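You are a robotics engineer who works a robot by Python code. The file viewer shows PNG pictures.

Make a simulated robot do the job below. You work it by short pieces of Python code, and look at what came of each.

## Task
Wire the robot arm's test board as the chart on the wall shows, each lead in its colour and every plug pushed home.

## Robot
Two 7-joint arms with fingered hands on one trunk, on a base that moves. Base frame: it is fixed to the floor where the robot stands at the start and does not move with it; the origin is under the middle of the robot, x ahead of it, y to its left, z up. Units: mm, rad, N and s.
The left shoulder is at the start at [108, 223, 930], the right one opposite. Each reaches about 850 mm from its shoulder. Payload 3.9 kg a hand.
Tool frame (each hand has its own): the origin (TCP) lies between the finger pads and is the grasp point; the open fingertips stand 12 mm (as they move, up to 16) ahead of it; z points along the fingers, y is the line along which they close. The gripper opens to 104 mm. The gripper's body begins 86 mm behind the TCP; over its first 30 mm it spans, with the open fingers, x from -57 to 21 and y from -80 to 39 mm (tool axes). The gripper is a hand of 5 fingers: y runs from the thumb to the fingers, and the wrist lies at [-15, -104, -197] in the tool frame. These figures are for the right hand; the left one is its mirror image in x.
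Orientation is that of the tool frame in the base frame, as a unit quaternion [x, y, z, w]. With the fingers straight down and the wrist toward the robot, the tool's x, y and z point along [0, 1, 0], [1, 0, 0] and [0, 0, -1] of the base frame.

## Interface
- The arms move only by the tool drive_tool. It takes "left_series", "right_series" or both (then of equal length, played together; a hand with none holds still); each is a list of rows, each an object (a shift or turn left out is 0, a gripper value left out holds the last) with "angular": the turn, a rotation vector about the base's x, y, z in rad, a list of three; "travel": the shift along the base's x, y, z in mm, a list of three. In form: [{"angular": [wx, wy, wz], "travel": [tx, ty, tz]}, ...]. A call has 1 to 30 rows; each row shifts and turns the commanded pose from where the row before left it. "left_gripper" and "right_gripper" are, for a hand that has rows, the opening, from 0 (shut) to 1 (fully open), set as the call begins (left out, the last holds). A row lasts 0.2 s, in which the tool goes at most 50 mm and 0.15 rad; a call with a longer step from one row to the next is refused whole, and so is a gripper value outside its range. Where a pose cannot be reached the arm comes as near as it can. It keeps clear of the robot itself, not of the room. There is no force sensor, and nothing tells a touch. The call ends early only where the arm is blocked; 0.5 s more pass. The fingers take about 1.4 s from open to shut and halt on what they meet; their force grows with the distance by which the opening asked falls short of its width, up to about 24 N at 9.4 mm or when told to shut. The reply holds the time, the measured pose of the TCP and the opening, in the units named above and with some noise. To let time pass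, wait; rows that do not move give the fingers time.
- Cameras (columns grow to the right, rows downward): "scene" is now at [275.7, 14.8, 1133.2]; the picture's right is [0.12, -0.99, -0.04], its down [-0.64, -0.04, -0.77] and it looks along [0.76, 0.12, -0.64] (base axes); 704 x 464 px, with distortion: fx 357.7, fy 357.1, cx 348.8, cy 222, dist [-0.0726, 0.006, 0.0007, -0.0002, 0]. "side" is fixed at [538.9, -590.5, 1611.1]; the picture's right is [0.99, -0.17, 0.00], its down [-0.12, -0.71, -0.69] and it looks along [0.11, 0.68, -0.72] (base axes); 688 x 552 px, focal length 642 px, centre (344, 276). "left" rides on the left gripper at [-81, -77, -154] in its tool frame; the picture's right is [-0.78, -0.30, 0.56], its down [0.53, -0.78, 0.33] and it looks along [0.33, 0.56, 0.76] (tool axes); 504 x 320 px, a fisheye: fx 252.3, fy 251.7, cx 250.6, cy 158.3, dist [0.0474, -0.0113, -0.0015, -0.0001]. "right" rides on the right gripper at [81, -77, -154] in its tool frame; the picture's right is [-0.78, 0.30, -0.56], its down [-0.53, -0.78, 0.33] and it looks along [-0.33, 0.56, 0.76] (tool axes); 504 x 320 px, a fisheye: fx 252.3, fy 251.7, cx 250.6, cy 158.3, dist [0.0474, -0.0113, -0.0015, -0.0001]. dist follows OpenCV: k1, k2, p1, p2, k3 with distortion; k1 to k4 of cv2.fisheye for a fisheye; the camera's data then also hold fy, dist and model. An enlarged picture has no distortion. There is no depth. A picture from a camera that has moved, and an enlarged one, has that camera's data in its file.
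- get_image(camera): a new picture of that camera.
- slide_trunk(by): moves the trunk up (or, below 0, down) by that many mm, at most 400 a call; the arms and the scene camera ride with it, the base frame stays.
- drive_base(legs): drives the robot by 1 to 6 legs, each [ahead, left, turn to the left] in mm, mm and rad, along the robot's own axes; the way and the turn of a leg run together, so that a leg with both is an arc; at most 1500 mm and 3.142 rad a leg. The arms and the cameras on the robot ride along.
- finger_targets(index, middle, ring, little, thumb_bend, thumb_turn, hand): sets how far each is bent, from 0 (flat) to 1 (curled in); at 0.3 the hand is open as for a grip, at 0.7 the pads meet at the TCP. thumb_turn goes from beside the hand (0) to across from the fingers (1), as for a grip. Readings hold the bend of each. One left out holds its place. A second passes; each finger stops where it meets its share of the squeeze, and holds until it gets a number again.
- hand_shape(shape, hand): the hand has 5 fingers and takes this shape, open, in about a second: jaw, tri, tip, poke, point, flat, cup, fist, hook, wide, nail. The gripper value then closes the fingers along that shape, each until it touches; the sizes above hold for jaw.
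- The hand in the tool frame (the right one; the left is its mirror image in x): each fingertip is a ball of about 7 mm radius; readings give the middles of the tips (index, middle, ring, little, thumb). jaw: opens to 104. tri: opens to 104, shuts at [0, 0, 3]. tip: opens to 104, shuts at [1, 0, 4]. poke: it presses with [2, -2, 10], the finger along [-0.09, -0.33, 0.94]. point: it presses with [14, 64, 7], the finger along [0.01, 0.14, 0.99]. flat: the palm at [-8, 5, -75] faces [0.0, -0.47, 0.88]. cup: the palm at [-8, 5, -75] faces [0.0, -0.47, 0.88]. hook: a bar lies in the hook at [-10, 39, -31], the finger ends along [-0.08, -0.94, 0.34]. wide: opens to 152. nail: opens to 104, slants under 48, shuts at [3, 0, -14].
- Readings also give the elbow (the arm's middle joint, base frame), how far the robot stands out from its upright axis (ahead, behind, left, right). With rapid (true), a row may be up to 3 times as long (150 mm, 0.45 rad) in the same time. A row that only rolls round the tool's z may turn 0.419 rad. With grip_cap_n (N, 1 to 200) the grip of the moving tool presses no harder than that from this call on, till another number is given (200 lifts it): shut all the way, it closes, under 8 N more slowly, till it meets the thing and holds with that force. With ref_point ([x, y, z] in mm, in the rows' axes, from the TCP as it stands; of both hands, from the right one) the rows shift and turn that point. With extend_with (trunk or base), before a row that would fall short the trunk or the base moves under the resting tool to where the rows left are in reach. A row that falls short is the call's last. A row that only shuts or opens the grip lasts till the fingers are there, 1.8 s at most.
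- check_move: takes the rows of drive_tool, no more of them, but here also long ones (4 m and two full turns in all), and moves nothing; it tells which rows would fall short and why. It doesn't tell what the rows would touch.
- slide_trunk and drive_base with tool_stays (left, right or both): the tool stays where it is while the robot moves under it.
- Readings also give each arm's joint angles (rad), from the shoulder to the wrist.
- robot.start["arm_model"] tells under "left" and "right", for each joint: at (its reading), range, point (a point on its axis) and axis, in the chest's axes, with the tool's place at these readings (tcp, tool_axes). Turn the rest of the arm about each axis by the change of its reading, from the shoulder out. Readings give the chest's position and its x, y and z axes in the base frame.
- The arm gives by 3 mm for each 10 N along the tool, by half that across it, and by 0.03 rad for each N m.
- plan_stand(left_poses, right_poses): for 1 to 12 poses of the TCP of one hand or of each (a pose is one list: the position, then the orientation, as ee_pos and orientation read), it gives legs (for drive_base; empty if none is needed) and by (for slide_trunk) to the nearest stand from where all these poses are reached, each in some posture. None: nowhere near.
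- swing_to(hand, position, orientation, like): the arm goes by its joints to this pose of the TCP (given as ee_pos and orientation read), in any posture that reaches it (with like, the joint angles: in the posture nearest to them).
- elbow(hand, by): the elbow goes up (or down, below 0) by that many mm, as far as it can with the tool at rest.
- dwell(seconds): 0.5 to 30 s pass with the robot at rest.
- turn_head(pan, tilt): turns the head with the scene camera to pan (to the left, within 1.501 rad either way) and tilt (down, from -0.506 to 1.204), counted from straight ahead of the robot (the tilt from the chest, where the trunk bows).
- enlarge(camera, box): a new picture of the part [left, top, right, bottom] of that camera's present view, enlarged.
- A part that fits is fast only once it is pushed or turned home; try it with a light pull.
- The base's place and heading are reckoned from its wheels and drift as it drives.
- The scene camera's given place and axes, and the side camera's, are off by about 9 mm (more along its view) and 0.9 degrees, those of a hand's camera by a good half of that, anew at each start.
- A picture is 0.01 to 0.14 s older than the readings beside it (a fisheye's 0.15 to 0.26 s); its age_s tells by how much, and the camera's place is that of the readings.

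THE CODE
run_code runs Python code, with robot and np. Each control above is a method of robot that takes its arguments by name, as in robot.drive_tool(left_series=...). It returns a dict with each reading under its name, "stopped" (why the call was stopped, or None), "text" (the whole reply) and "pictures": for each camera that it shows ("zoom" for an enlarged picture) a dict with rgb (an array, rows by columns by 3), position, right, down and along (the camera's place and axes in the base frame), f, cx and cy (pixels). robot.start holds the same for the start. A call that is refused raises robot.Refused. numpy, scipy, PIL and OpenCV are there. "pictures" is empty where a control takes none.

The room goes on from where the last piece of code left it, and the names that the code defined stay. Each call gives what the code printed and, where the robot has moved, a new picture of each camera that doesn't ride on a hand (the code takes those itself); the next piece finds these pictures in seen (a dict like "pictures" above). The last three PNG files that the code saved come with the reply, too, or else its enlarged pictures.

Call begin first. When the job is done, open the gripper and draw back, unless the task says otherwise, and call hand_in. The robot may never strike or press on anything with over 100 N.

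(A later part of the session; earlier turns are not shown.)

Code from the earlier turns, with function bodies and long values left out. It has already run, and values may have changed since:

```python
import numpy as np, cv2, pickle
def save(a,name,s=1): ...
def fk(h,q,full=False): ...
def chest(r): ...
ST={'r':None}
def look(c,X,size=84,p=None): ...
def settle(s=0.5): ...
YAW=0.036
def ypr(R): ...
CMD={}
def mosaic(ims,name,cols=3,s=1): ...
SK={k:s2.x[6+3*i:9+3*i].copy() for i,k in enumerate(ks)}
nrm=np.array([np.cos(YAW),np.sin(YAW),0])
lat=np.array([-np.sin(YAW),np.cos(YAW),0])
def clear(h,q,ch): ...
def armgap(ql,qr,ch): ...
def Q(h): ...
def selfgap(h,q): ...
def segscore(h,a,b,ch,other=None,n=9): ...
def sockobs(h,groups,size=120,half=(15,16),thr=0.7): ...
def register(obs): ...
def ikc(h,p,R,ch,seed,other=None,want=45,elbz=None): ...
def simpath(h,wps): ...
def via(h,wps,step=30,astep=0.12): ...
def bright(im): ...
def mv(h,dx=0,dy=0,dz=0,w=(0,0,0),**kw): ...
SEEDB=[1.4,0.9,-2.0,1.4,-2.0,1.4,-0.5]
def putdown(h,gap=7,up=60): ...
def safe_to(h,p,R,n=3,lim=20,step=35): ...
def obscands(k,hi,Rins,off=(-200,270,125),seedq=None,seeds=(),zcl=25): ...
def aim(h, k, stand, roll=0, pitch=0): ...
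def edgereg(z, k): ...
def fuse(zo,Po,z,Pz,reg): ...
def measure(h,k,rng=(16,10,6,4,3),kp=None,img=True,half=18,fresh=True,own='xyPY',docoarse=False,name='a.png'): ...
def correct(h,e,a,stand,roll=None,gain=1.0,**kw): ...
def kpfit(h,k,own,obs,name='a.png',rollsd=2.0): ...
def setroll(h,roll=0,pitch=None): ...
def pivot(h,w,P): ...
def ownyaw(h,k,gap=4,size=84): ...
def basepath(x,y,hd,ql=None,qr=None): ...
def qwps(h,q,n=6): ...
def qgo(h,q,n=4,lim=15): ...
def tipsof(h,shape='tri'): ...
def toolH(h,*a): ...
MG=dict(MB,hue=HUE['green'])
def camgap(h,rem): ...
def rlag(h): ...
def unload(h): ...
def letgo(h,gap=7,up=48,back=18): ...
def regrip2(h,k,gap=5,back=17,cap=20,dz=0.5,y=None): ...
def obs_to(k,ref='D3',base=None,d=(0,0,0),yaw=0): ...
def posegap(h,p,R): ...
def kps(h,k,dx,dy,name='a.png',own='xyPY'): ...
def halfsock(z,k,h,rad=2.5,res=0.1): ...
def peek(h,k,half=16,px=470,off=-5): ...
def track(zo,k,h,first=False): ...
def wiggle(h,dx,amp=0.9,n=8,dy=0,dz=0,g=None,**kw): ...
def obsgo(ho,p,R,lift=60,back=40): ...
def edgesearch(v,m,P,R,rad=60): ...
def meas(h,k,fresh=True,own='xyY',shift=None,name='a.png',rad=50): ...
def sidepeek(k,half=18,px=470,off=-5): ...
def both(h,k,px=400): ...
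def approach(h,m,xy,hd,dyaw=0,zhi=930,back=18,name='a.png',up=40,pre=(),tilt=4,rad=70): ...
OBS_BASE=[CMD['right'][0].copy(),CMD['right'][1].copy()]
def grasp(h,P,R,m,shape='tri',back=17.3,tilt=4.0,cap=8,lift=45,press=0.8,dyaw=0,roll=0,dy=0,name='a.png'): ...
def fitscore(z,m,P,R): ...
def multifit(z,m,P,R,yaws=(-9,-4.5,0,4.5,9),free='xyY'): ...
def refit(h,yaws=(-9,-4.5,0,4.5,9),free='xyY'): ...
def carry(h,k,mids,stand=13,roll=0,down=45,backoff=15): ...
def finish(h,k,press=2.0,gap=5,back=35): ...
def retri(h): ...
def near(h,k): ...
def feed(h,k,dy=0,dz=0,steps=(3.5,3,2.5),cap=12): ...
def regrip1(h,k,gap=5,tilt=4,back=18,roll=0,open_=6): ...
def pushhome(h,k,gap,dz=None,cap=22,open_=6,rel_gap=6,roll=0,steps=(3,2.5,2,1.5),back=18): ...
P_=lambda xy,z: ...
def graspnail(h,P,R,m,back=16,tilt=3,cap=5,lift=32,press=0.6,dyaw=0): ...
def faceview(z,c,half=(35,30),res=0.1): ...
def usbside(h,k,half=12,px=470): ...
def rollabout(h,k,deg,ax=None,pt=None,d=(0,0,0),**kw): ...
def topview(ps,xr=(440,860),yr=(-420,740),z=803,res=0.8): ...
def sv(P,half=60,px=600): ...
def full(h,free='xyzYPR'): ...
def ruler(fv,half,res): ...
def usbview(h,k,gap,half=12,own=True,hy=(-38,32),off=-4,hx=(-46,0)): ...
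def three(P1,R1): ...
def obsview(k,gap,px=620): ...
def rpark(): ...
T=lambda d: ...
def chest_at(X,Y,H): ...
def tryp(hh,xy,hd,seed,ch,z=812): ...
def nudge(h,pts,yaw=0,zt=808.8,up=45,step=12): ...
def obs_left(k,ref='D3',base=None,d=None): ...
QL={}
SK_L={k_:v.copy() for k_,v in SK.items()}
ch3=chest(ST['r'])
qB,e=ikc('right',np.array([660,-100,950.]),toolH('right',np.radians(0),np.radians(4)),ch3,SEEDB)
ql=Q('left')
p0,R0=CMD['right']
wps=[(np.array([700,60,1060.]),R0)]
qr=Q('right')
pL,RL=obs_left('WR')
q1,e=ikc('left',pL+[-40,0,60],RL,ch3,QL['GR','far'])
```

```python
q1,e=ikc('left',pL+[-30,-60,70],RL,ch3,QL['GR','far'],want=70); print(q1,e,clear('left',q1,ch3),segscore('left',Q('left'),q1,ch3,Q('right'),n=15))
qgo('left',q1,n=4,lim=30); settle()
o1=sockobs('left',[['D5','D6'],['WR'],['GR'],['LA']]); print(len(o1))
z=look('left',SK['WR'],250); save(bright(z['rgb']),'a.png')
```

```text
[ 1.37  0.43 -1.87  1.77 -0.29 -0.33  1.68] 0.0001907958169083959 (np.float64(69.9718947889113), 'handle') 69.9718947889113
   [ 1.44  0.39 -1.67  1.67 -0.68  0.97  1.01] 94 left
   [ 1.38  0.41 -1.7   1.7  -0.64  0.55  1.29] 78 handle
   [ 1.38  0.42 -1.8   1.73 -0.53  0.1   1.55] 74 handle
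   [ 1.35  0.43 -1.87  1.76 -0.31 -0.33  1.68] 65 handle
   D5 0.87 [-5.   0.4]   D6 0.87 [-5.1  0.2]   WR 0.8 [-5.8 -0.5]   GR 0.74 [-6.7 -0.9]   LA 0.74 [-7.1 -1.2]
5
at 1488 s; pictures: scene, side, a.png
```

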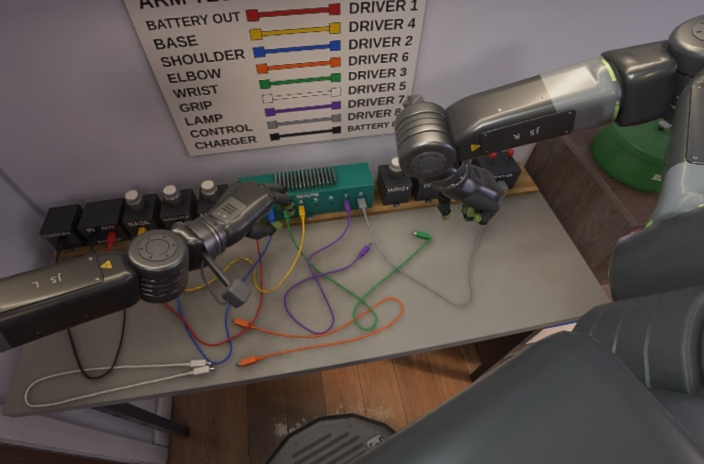

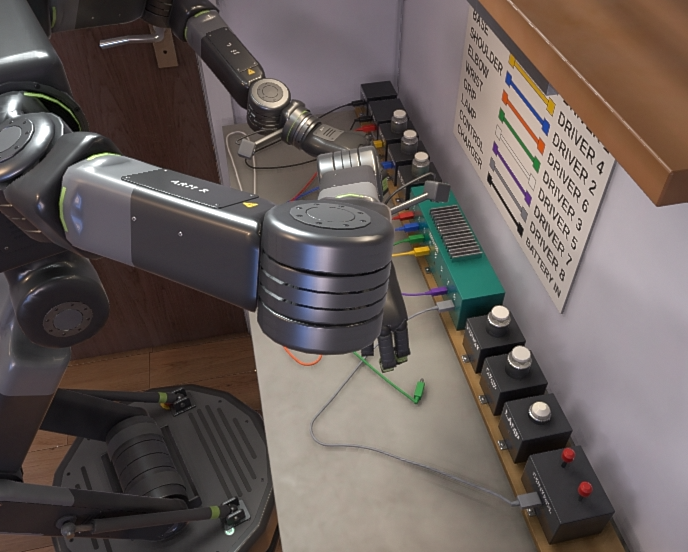

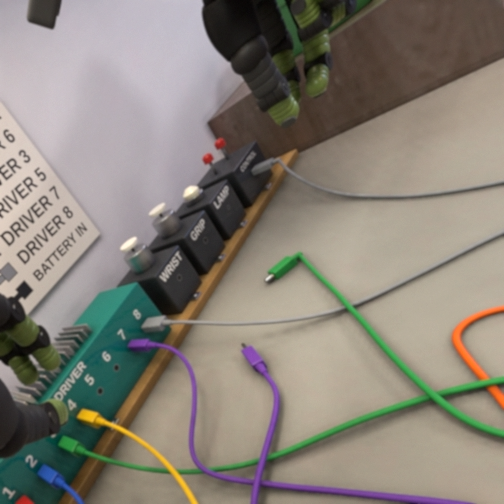

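```python
p0,R0=CMD['left']; wps=[(p0+[-60,-120,0],R0)]
assert simpath('left',wps); via('left',wps,step=30); settle()
o2=sockobs('left',[['D5','D6'],['WR'],['GR'],['LA']]); register(o1+o2)
print({k_:(SK[k_]-SK_L[k_]).round(1) for k_ in ['D5','WR','GR','LA']},np.degrees(YAW),nrm)
z=look('left',[705,40,805],70); z2=look('right',[705,40,805],84); mosaic([bright(z['rgb']),bright(z2['rgb'])],'a.png')
```

```text
[(80, (72, 'handle'), np.float64(0.0))] [ 1.31  0.16 -1.92  1.87 -0.23 -0.7   1.63] ['every row is in reach']
   D5 0.86 [-3.7  1.2]   D6 0.32 [-3.8  1.3]   WR 0.85 [-4.1  0.1]   GR 0.84 [-4.7 -0.4]   LA 0.81 [-4.9 -0.7]
G [-0.58 -7.42] -0.0102 res [0.67 0.7  0.5  0.57 0.36 1.25 0.62 0.41 0.65]
{'D5': array([ 0.4, -4.5,  0. ]), 'WR': array([-0.4, -4.5,  0. ]), 'GR': array([-0.8, -4.5,  0. ]), 'LA': array([-1.1, -4.5,  0. ])} 1.477743816801421 [1.   0.03 0.  ]
at 1491 s; pictures: scene, side, a.png
```

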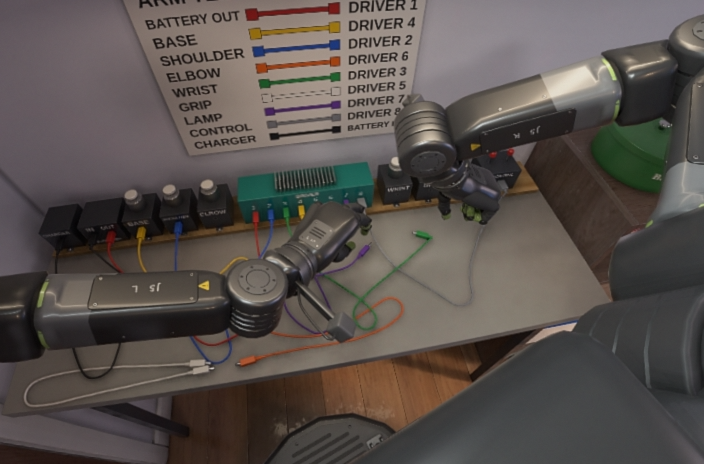

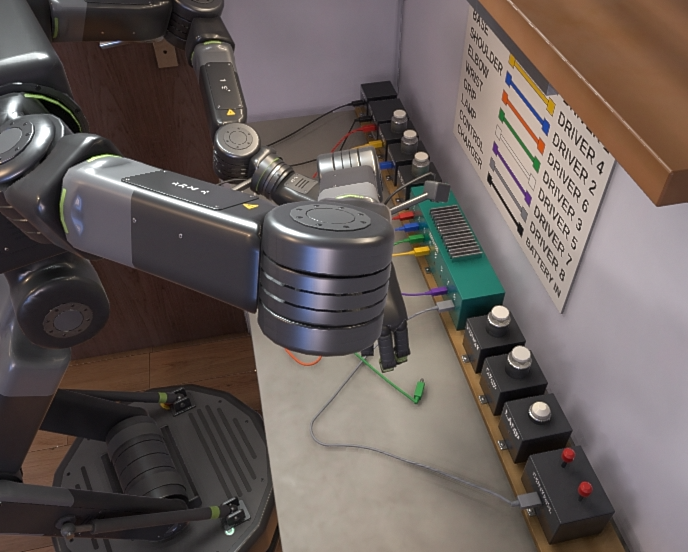

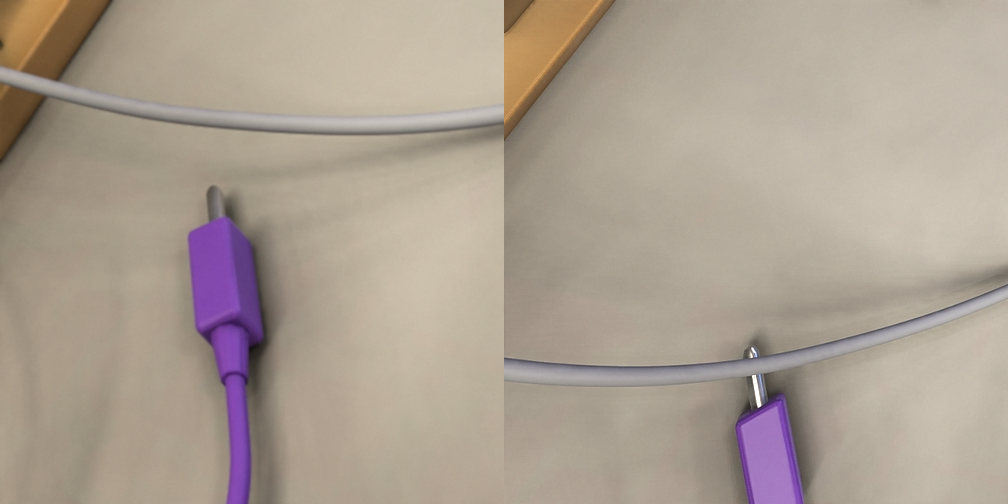

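```python
p0,R0=CMD['left']; wps=[(p0+[60,150,0],R0)]
assert simpath('left',wps); via('left',wps,step=30); settle(); print(clear('left',Q('left'),chest(ST['r'])))
h='right'; print(ST['r']['right_shape'],MG)
P1,R1=approach(h,MG,(727,-70),62,zhi=915); print(P1,ypr(R1))
```

```text
[(100, (52, 'handle'), np.float64(0.0))] [ 1.34  0.5  -1.86  1.76 -0.38 -0.26  1.73] ['every row is in reach']
(np.float64(51.475326635589695), 'handle')
tri {'L': 26, 'W': 11, 'H': 11, 'P': 9.5, 't': 2.0, 'c': 1.3, 'd': 5.5, 'r0': 3.6, 'r1': 2.45, 'S': 10, 'hue': 66}
[(191, (117, 'shelf'), np.float64(0.0)), (172, (94, 'boxes'), np.float64(0.0))] [ 1.78  1.22 -2.5   2.11 -2.66  1.14 -0.92] ['every row is in reach']
fit n 111 inl 0.73 pos [722.84 -69.48 804.5 ] ypr [62.18 -0.    0.  ] {}
[ 1.63  1.31 -2.27  2.14 -2.65  1.2  -1.03] (np.float64(27.853066706282448), 'table')
[722.84 -69.48 804.5 ] [62.18 -0.    0.  ]
at 1497 s; pictures: scene, side, a.png
```

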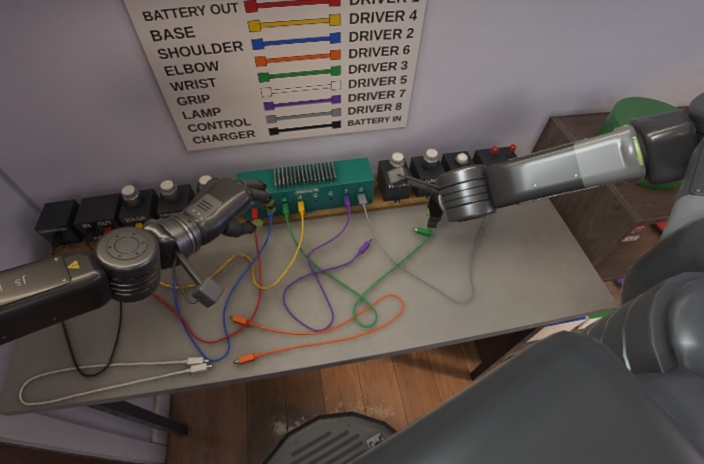

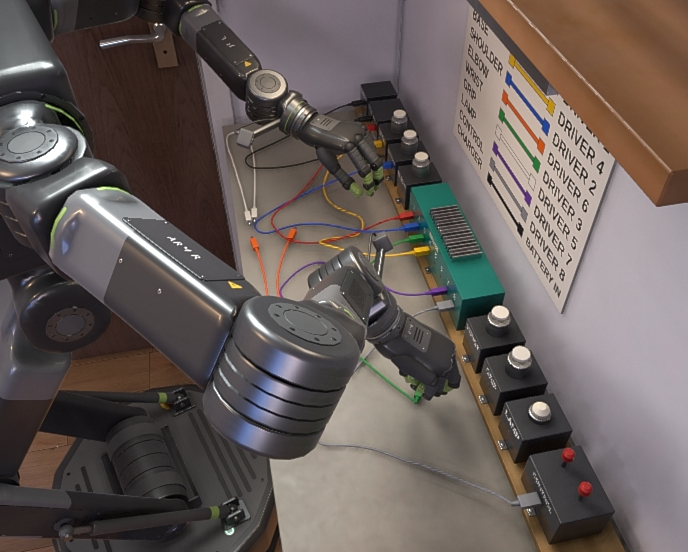

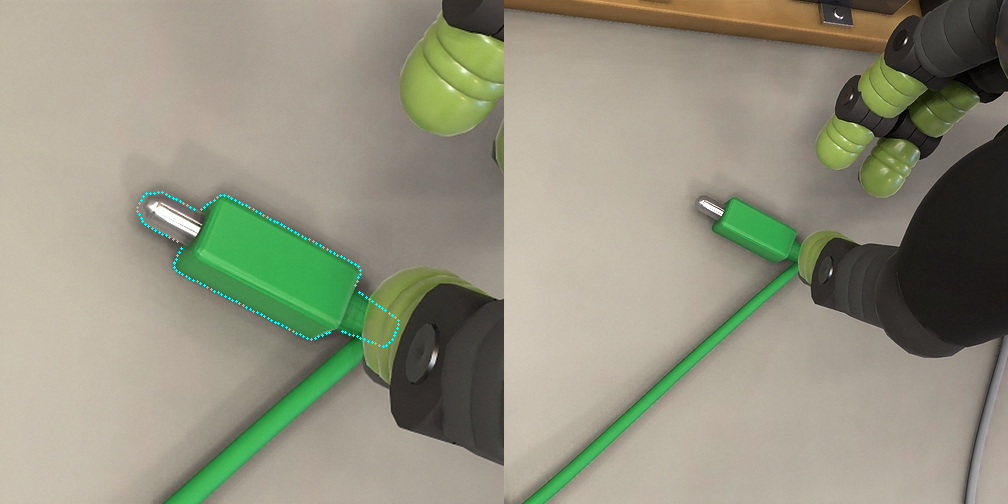

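```python
grasp(h,P1,R1,MG,back=16.8,tilt=4,lift=45)
```

```text
descend [(810.0, -0.7), (808.5, 1.0), (807.0, 0.5), (805.5, 3.9)] contact 808.45
fit n 72 inl 0.94 pos [720.91 -68.18 804.5 ] ypr [64.93 -0.    0.  ] {}
width 5.6
multifit 126 [720.91 -69.35 848.89] [64.6  0.1  0. ]
[-19.12  25.77 189.18]
at 1507 s; pictures: scene, side, a.png
```

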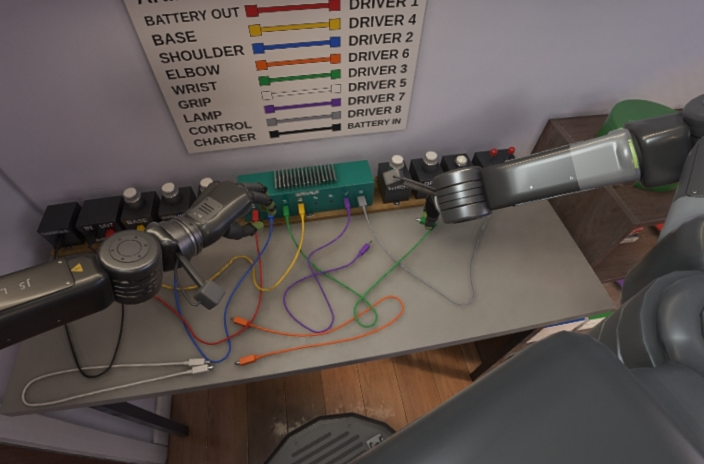

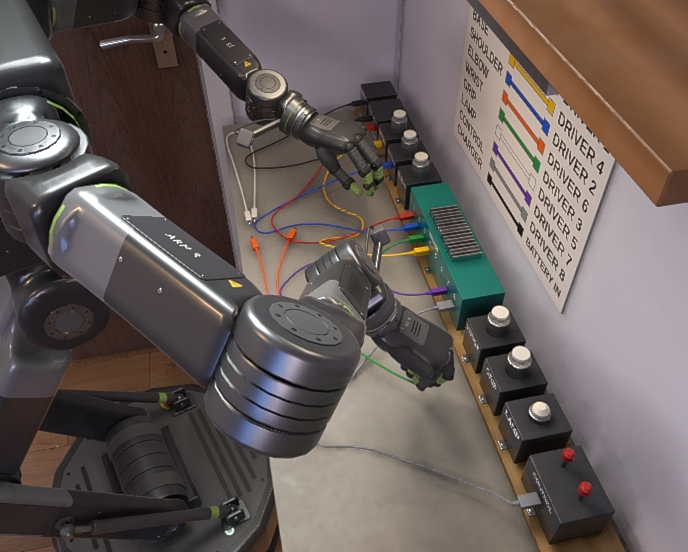

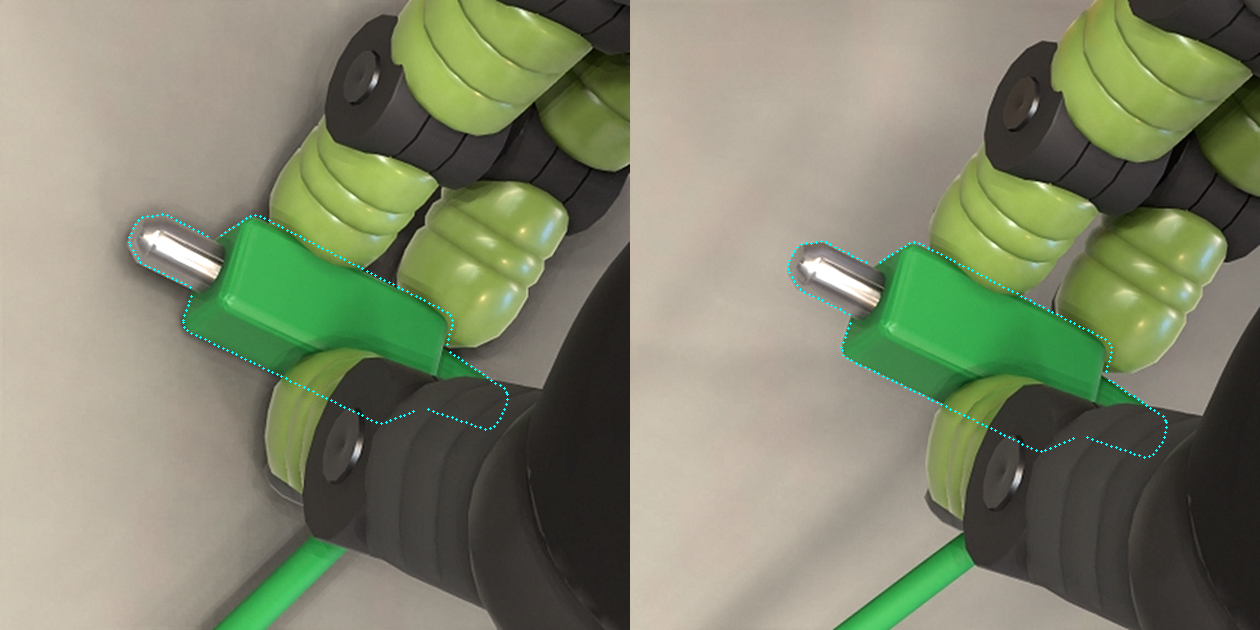

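```python
k='WR'; po,Ro=obs_left(k,'BASE',OBS_BASE,d=-lat*15+[0,0,5]); ch3=chest(ST['r'])
q,e_=ikc('left',po,Ro,ch3,Q('left'),want=60); print(po,q,e_,clear('left',q,ch3),segscore('left',Q('left'),q,ch3,Q('right')))
wps=[(po,Ro)]; assert simpath('left',wps); via('left',wps,step=20,astep=0.08); settle(); print(Q('left'),clear('left',Q('left'),ch3))
TR=lambda d: toolH('right',np.radians(d),np.radians(4))
e,a=carry(h,k,[(np.array([715,-75,890.]),TR(30))],stand=12)
```

```text
[736.02 220.34 917.15] [ 0.79  0.37 -1.15  1.44 -1.14  0.28  1.94] 0.00033398984608991295 (np.float64(47.338077841200814), 'boxes') 28.298607915336035
[(169, (21, 'handle'), np.float64(0.0))] [ 0.92  0.4  -1.35  1.44 -0.64  0.18  1.57] ['every row is in reach']
[ 0.91  0.41 -1.35  1.45 -0.63  0.17  1.55] (np.float64(42.7704065489753), 'handle')
hand ypr [-1.2  4.  -0.1]
[(164, (100, 'boxes'), np.float64(0.0)), (134, (57, 'back'), np.float64(0.0)), (106, (40, 'boxes'), np.float64(0.0))] [ 1.44  0.81 -1.93  1.59 -1.97  1.7  -0.32] ['every row is in reach']
sock 0.85 tip [-10.39   1.14   1.41] ypr [-0.   0.  -0.1] own shift [ 0.   0.5 -0.2] edge (2.1, 42, 42) w 5.5 depth 188.2
at 1513 s; pictures: scene, side, a.png
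```

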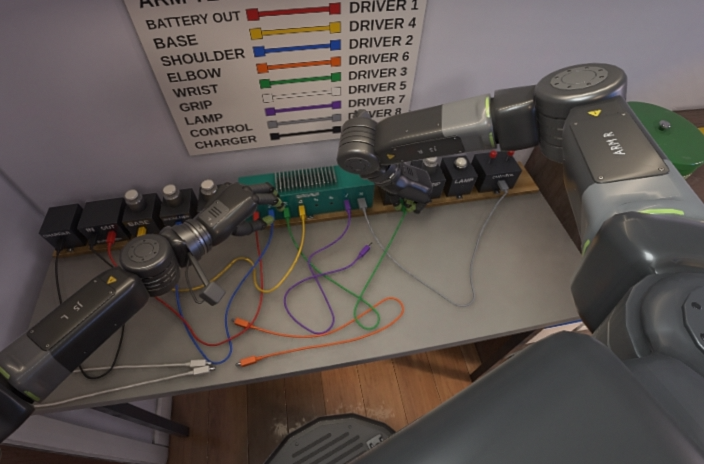

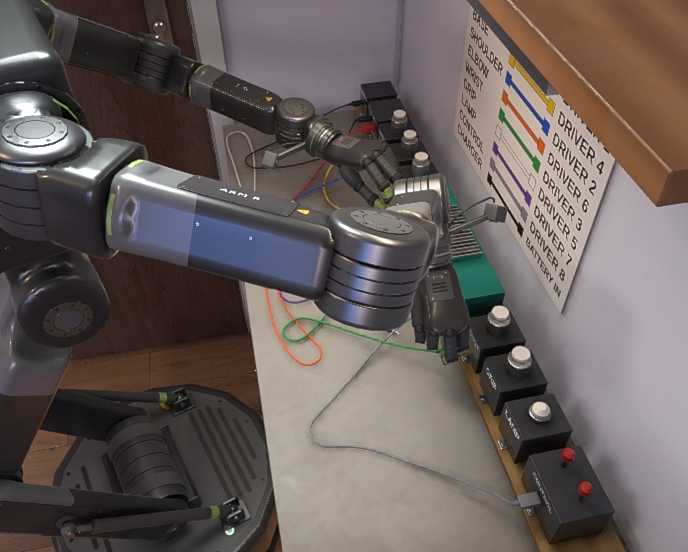

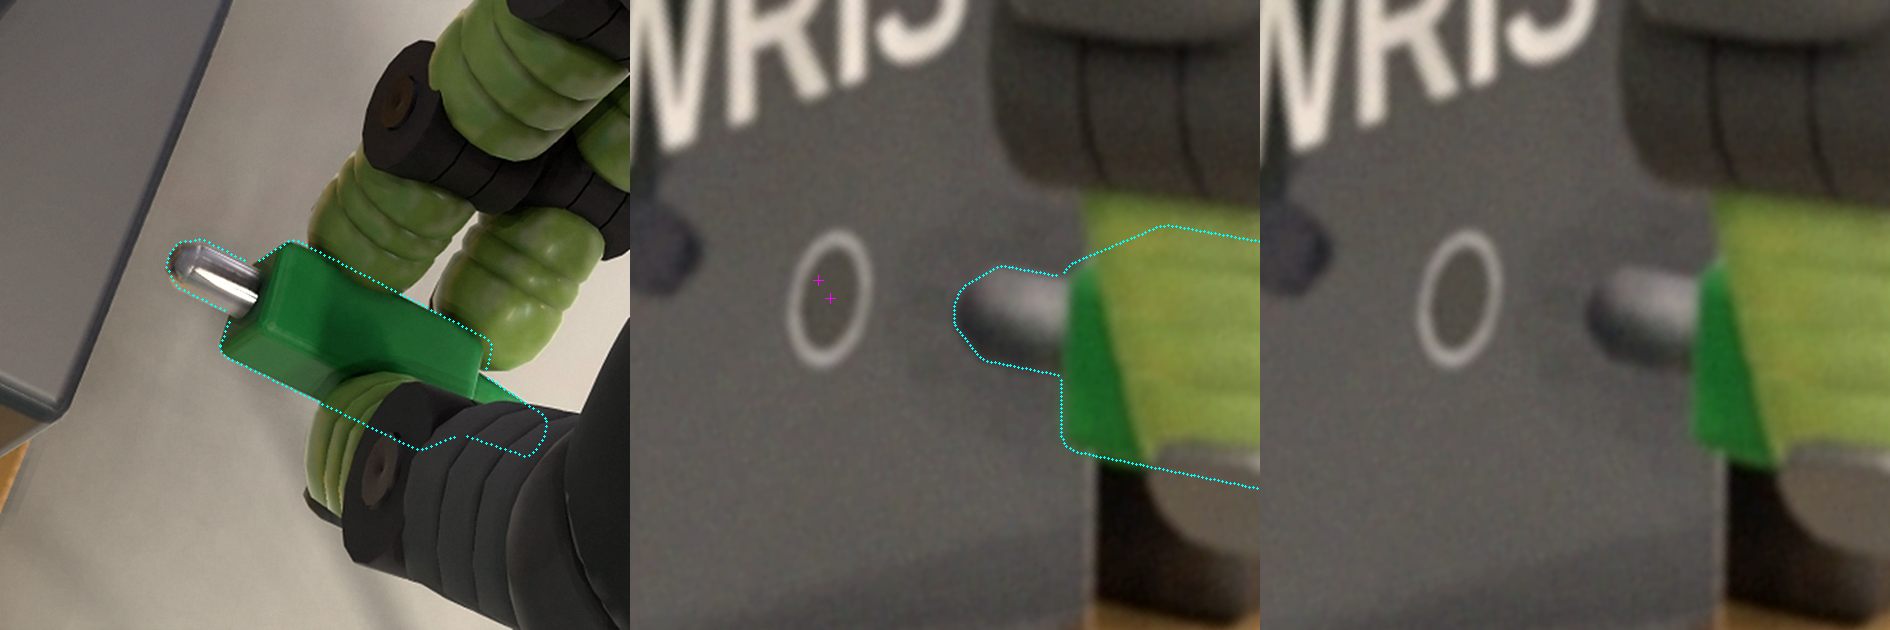

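```python
correct(h,np.array([e[0],0.1,1.1]),a*0,2.3); near(h,k)
```

```text
lag [ 0.9 -1.5  0. ] w 5.5 s 0.44
at 1514 s; pictures: scene, side, a.png
```

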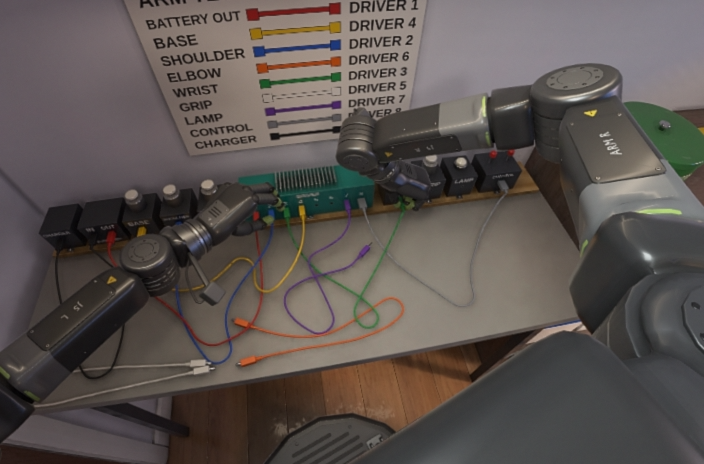

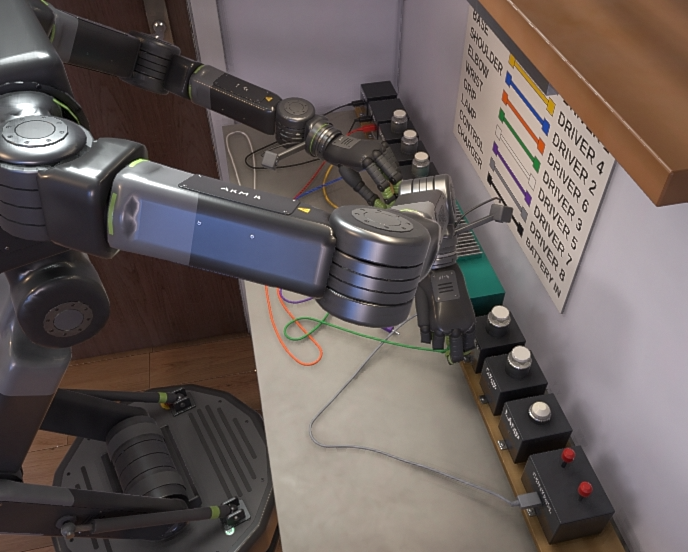

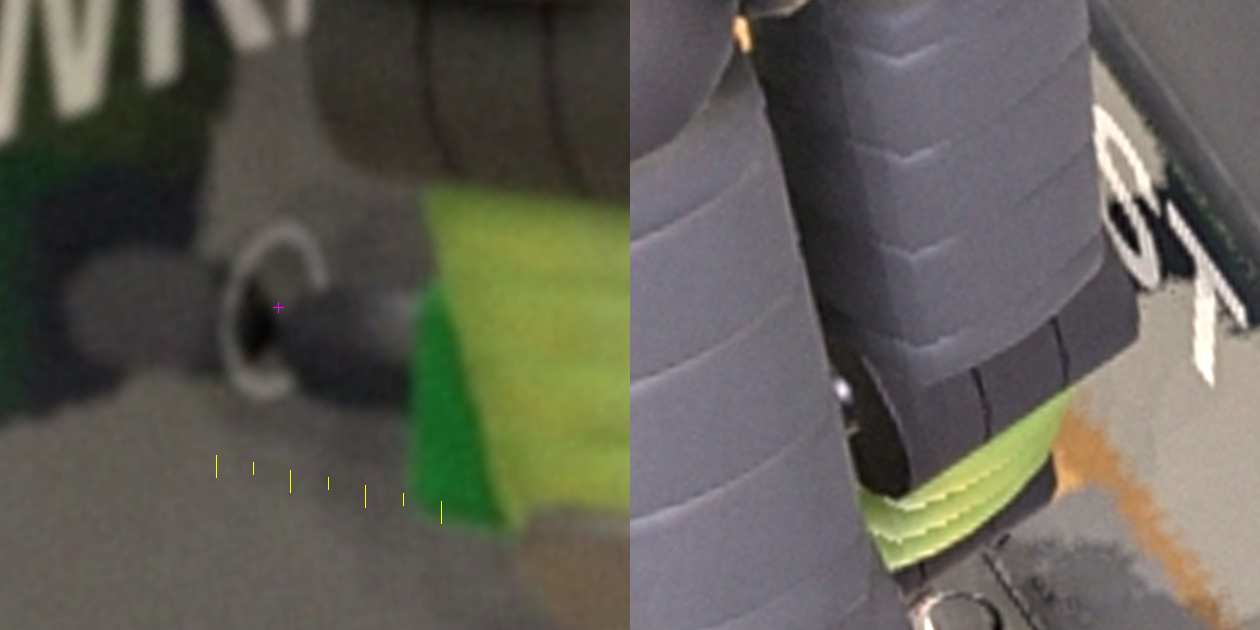

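```python
mv(h,-0.3,0.35,0.8); near(h,k)
```

```text
lag [ 1.3 -0.3  0.2] w 5.5 s 0.43
at 1515 s; pictures: scene, side, a.png
```

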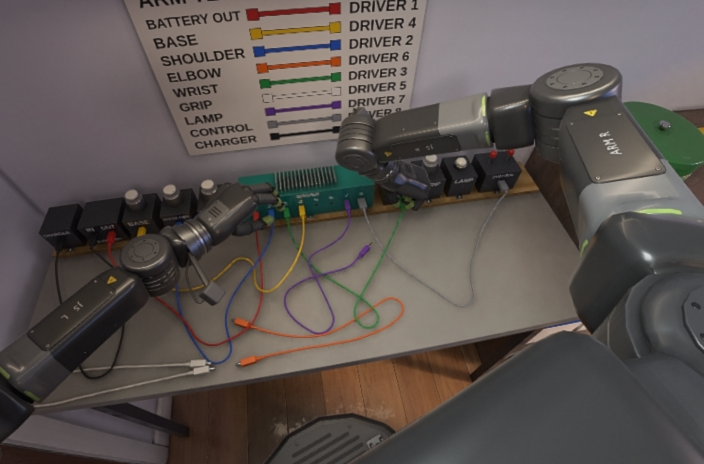

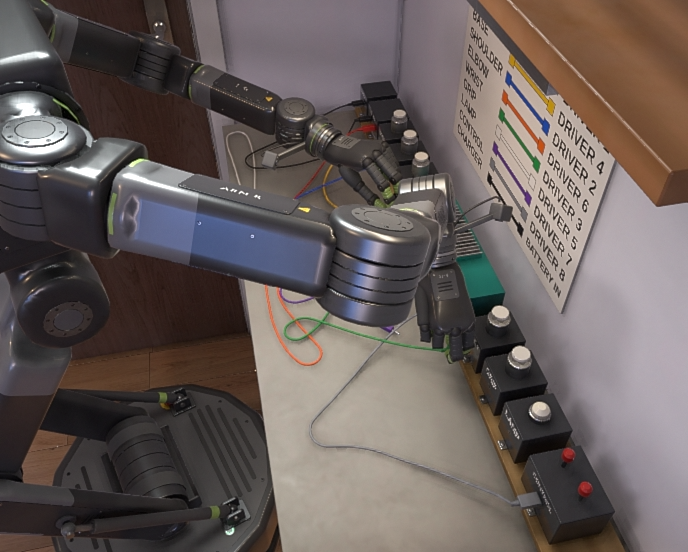

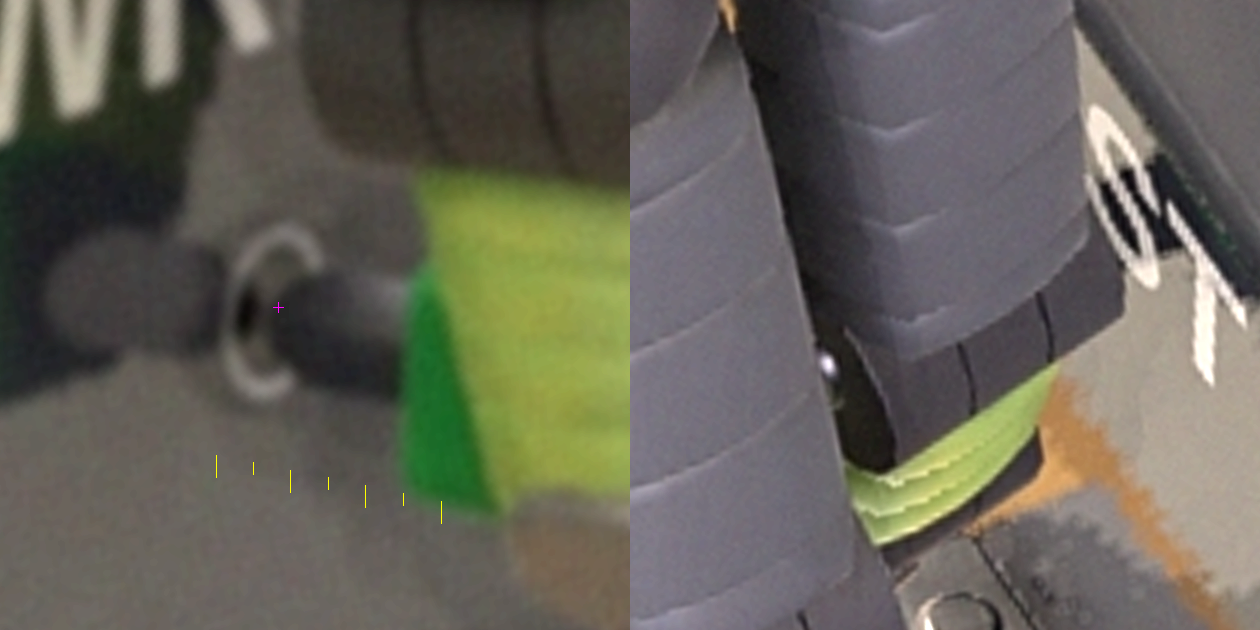

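```python
feed(h,k,-0.5,0.1,steps=(2.2,2.5,2.2,1.8))
```

```text
lag [-0.3  0.5 -0.6] w 5.5 s 0.41
  lag [-0.2  0.6  0. ] w 5.5 s 0.44
  lag [-2.1 -0.5  0. ] w 4.3 s 0.41
  lag [-2.5 -0.5  0.9] w 4.2 s 0.40
at 1524 s; pictures: scene, side, a.png
```

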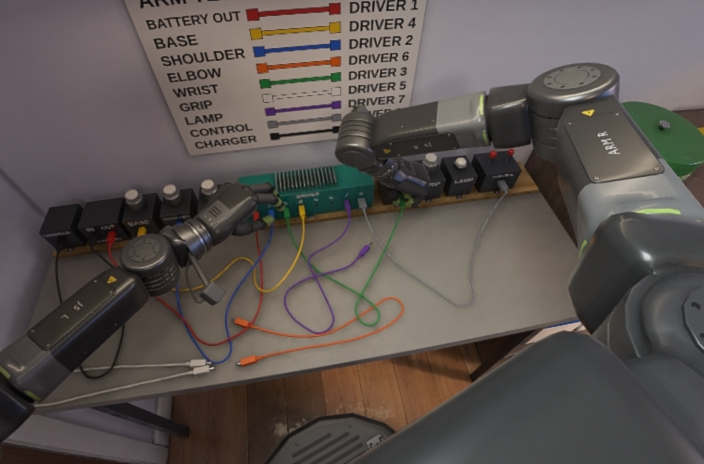

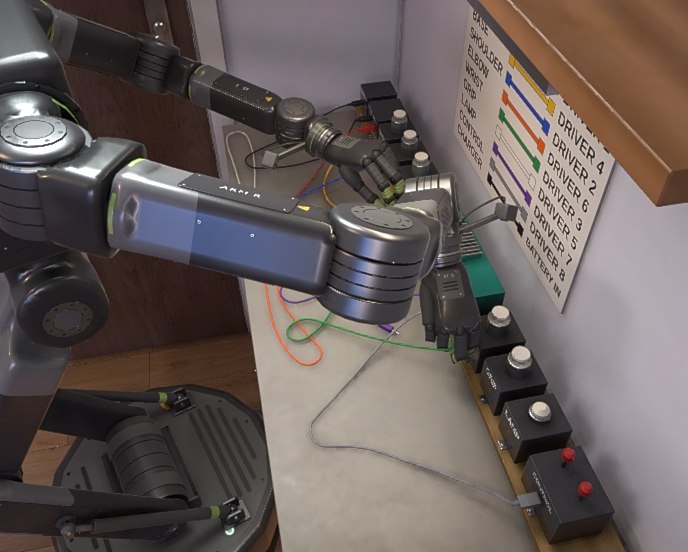

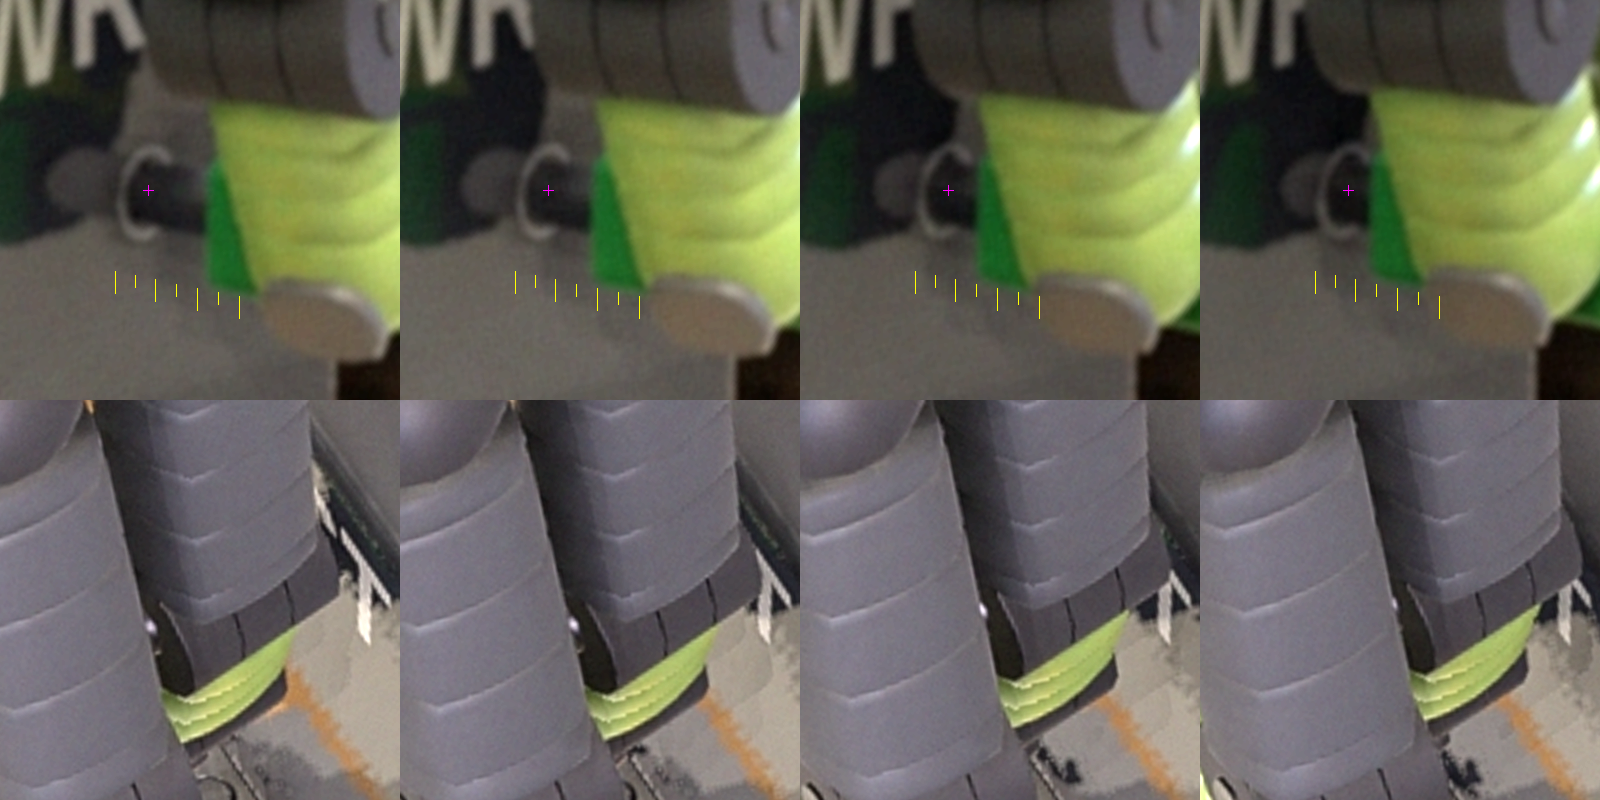

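```python
wiggle(h,1.2,amp=0.8); im=both(h,k); pushhome(h,k,5.0)
```

```text
lag [-2.5 -0.3  0.9] w 5.3 s 0.39
multifit 141 [802.8  -42.92 845.2 ] [ 0.8 -0.   0. ]
plug [-4.9 -0.4  0. ] yaw -0.6 edge (2.3475609756097557, 41, 42)
  lag [ 0.1  0.8 -0.3] w 3.8 s 0.45
  lag [-1. -1.  1.] w 3.4 s 0.40
  lag [-3.4 -0.1  0.4] w 3.4 s 0.39
  lag [-4.7 -0.1  0.6] w 3.4 s 0.40
  lag [-4.  -0.  -1.7] w 3.4 s 0.34
at 1550 s; pictures: scene, side, b.png, a.png
```

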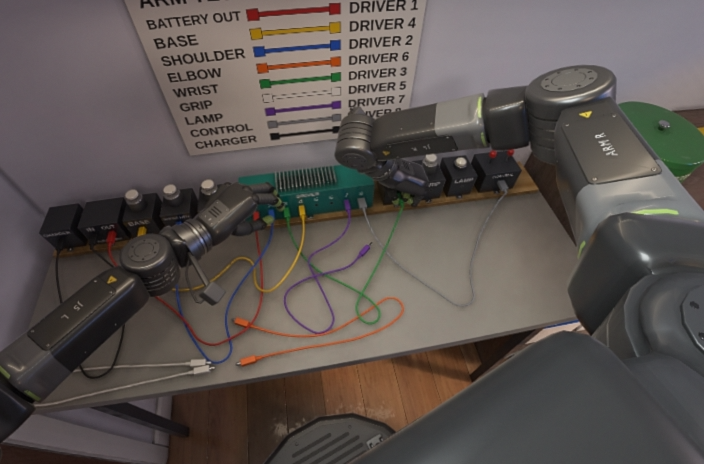

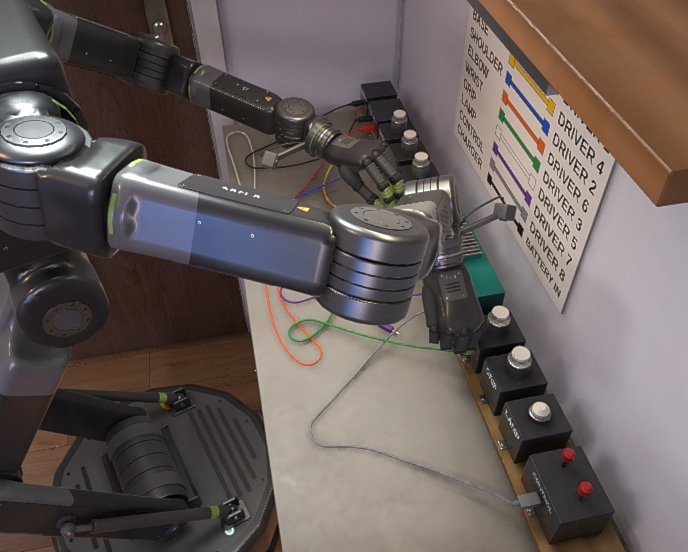

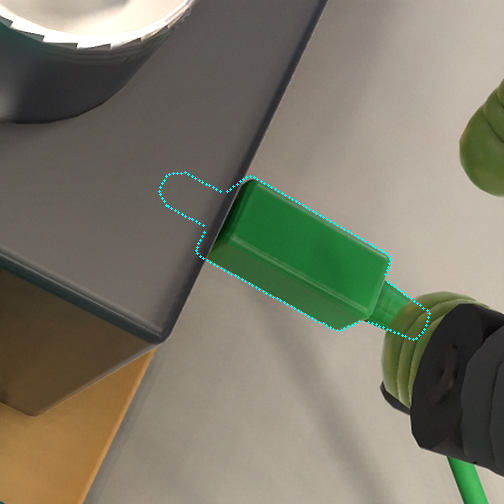

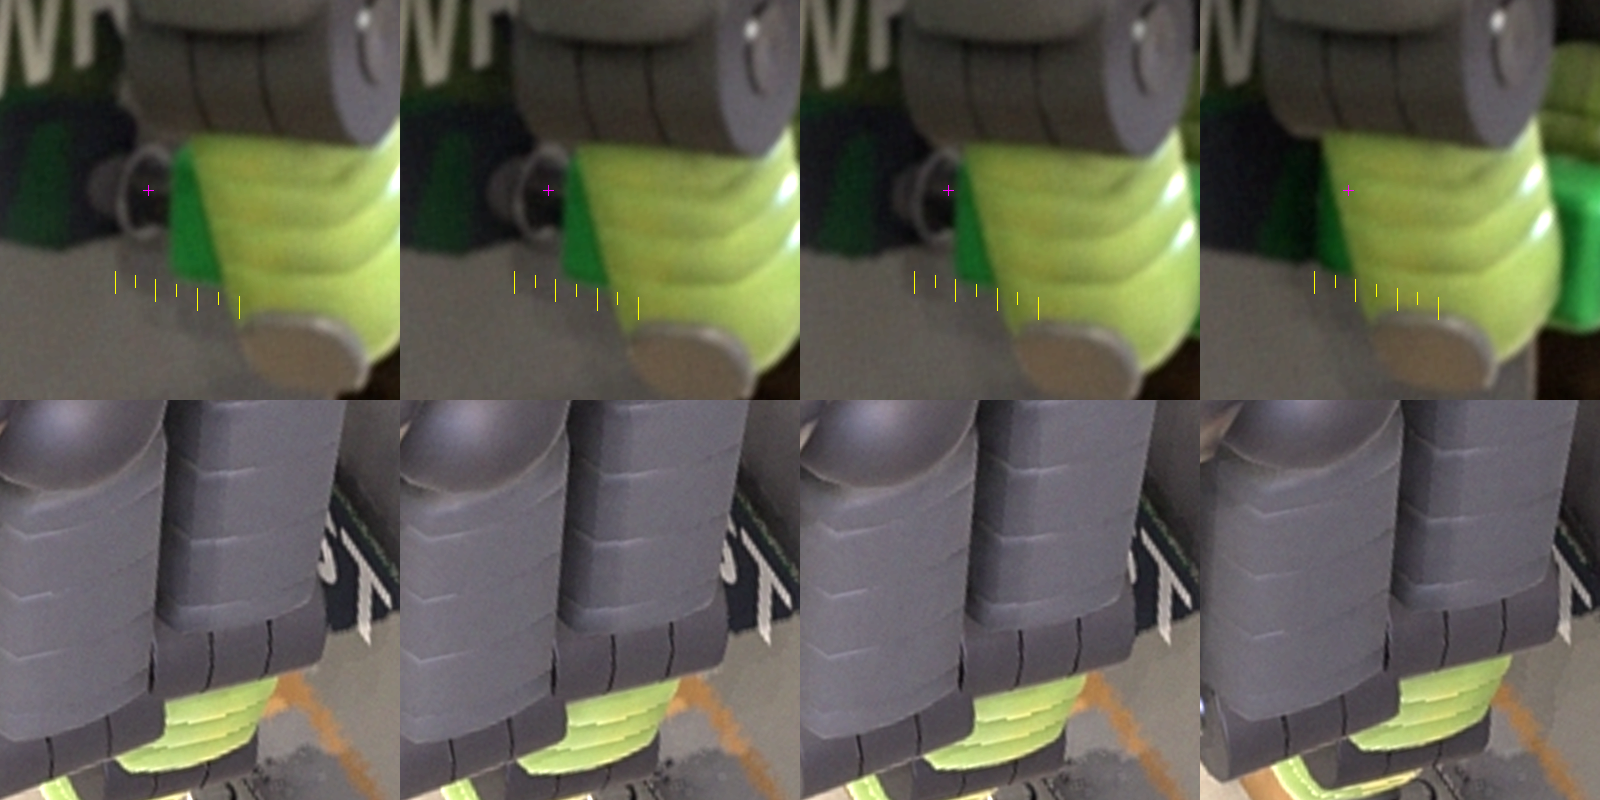

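```python
finish(h,k,press=1.4); retri(h); save(sidepeek(k,half=24,px=600,off=-8),'b.png')
```

```text
lag [-4.7 -0.7  0. ] w 3.4 s 0.36
  lag [-0.4  2.3  0.2] w 4.2 s 0.37
  lag [ 0.9 -0.8  0.5] w 18.3 s 0.31
at 1564 s; pictures: scene, side, a.png, b.png
```

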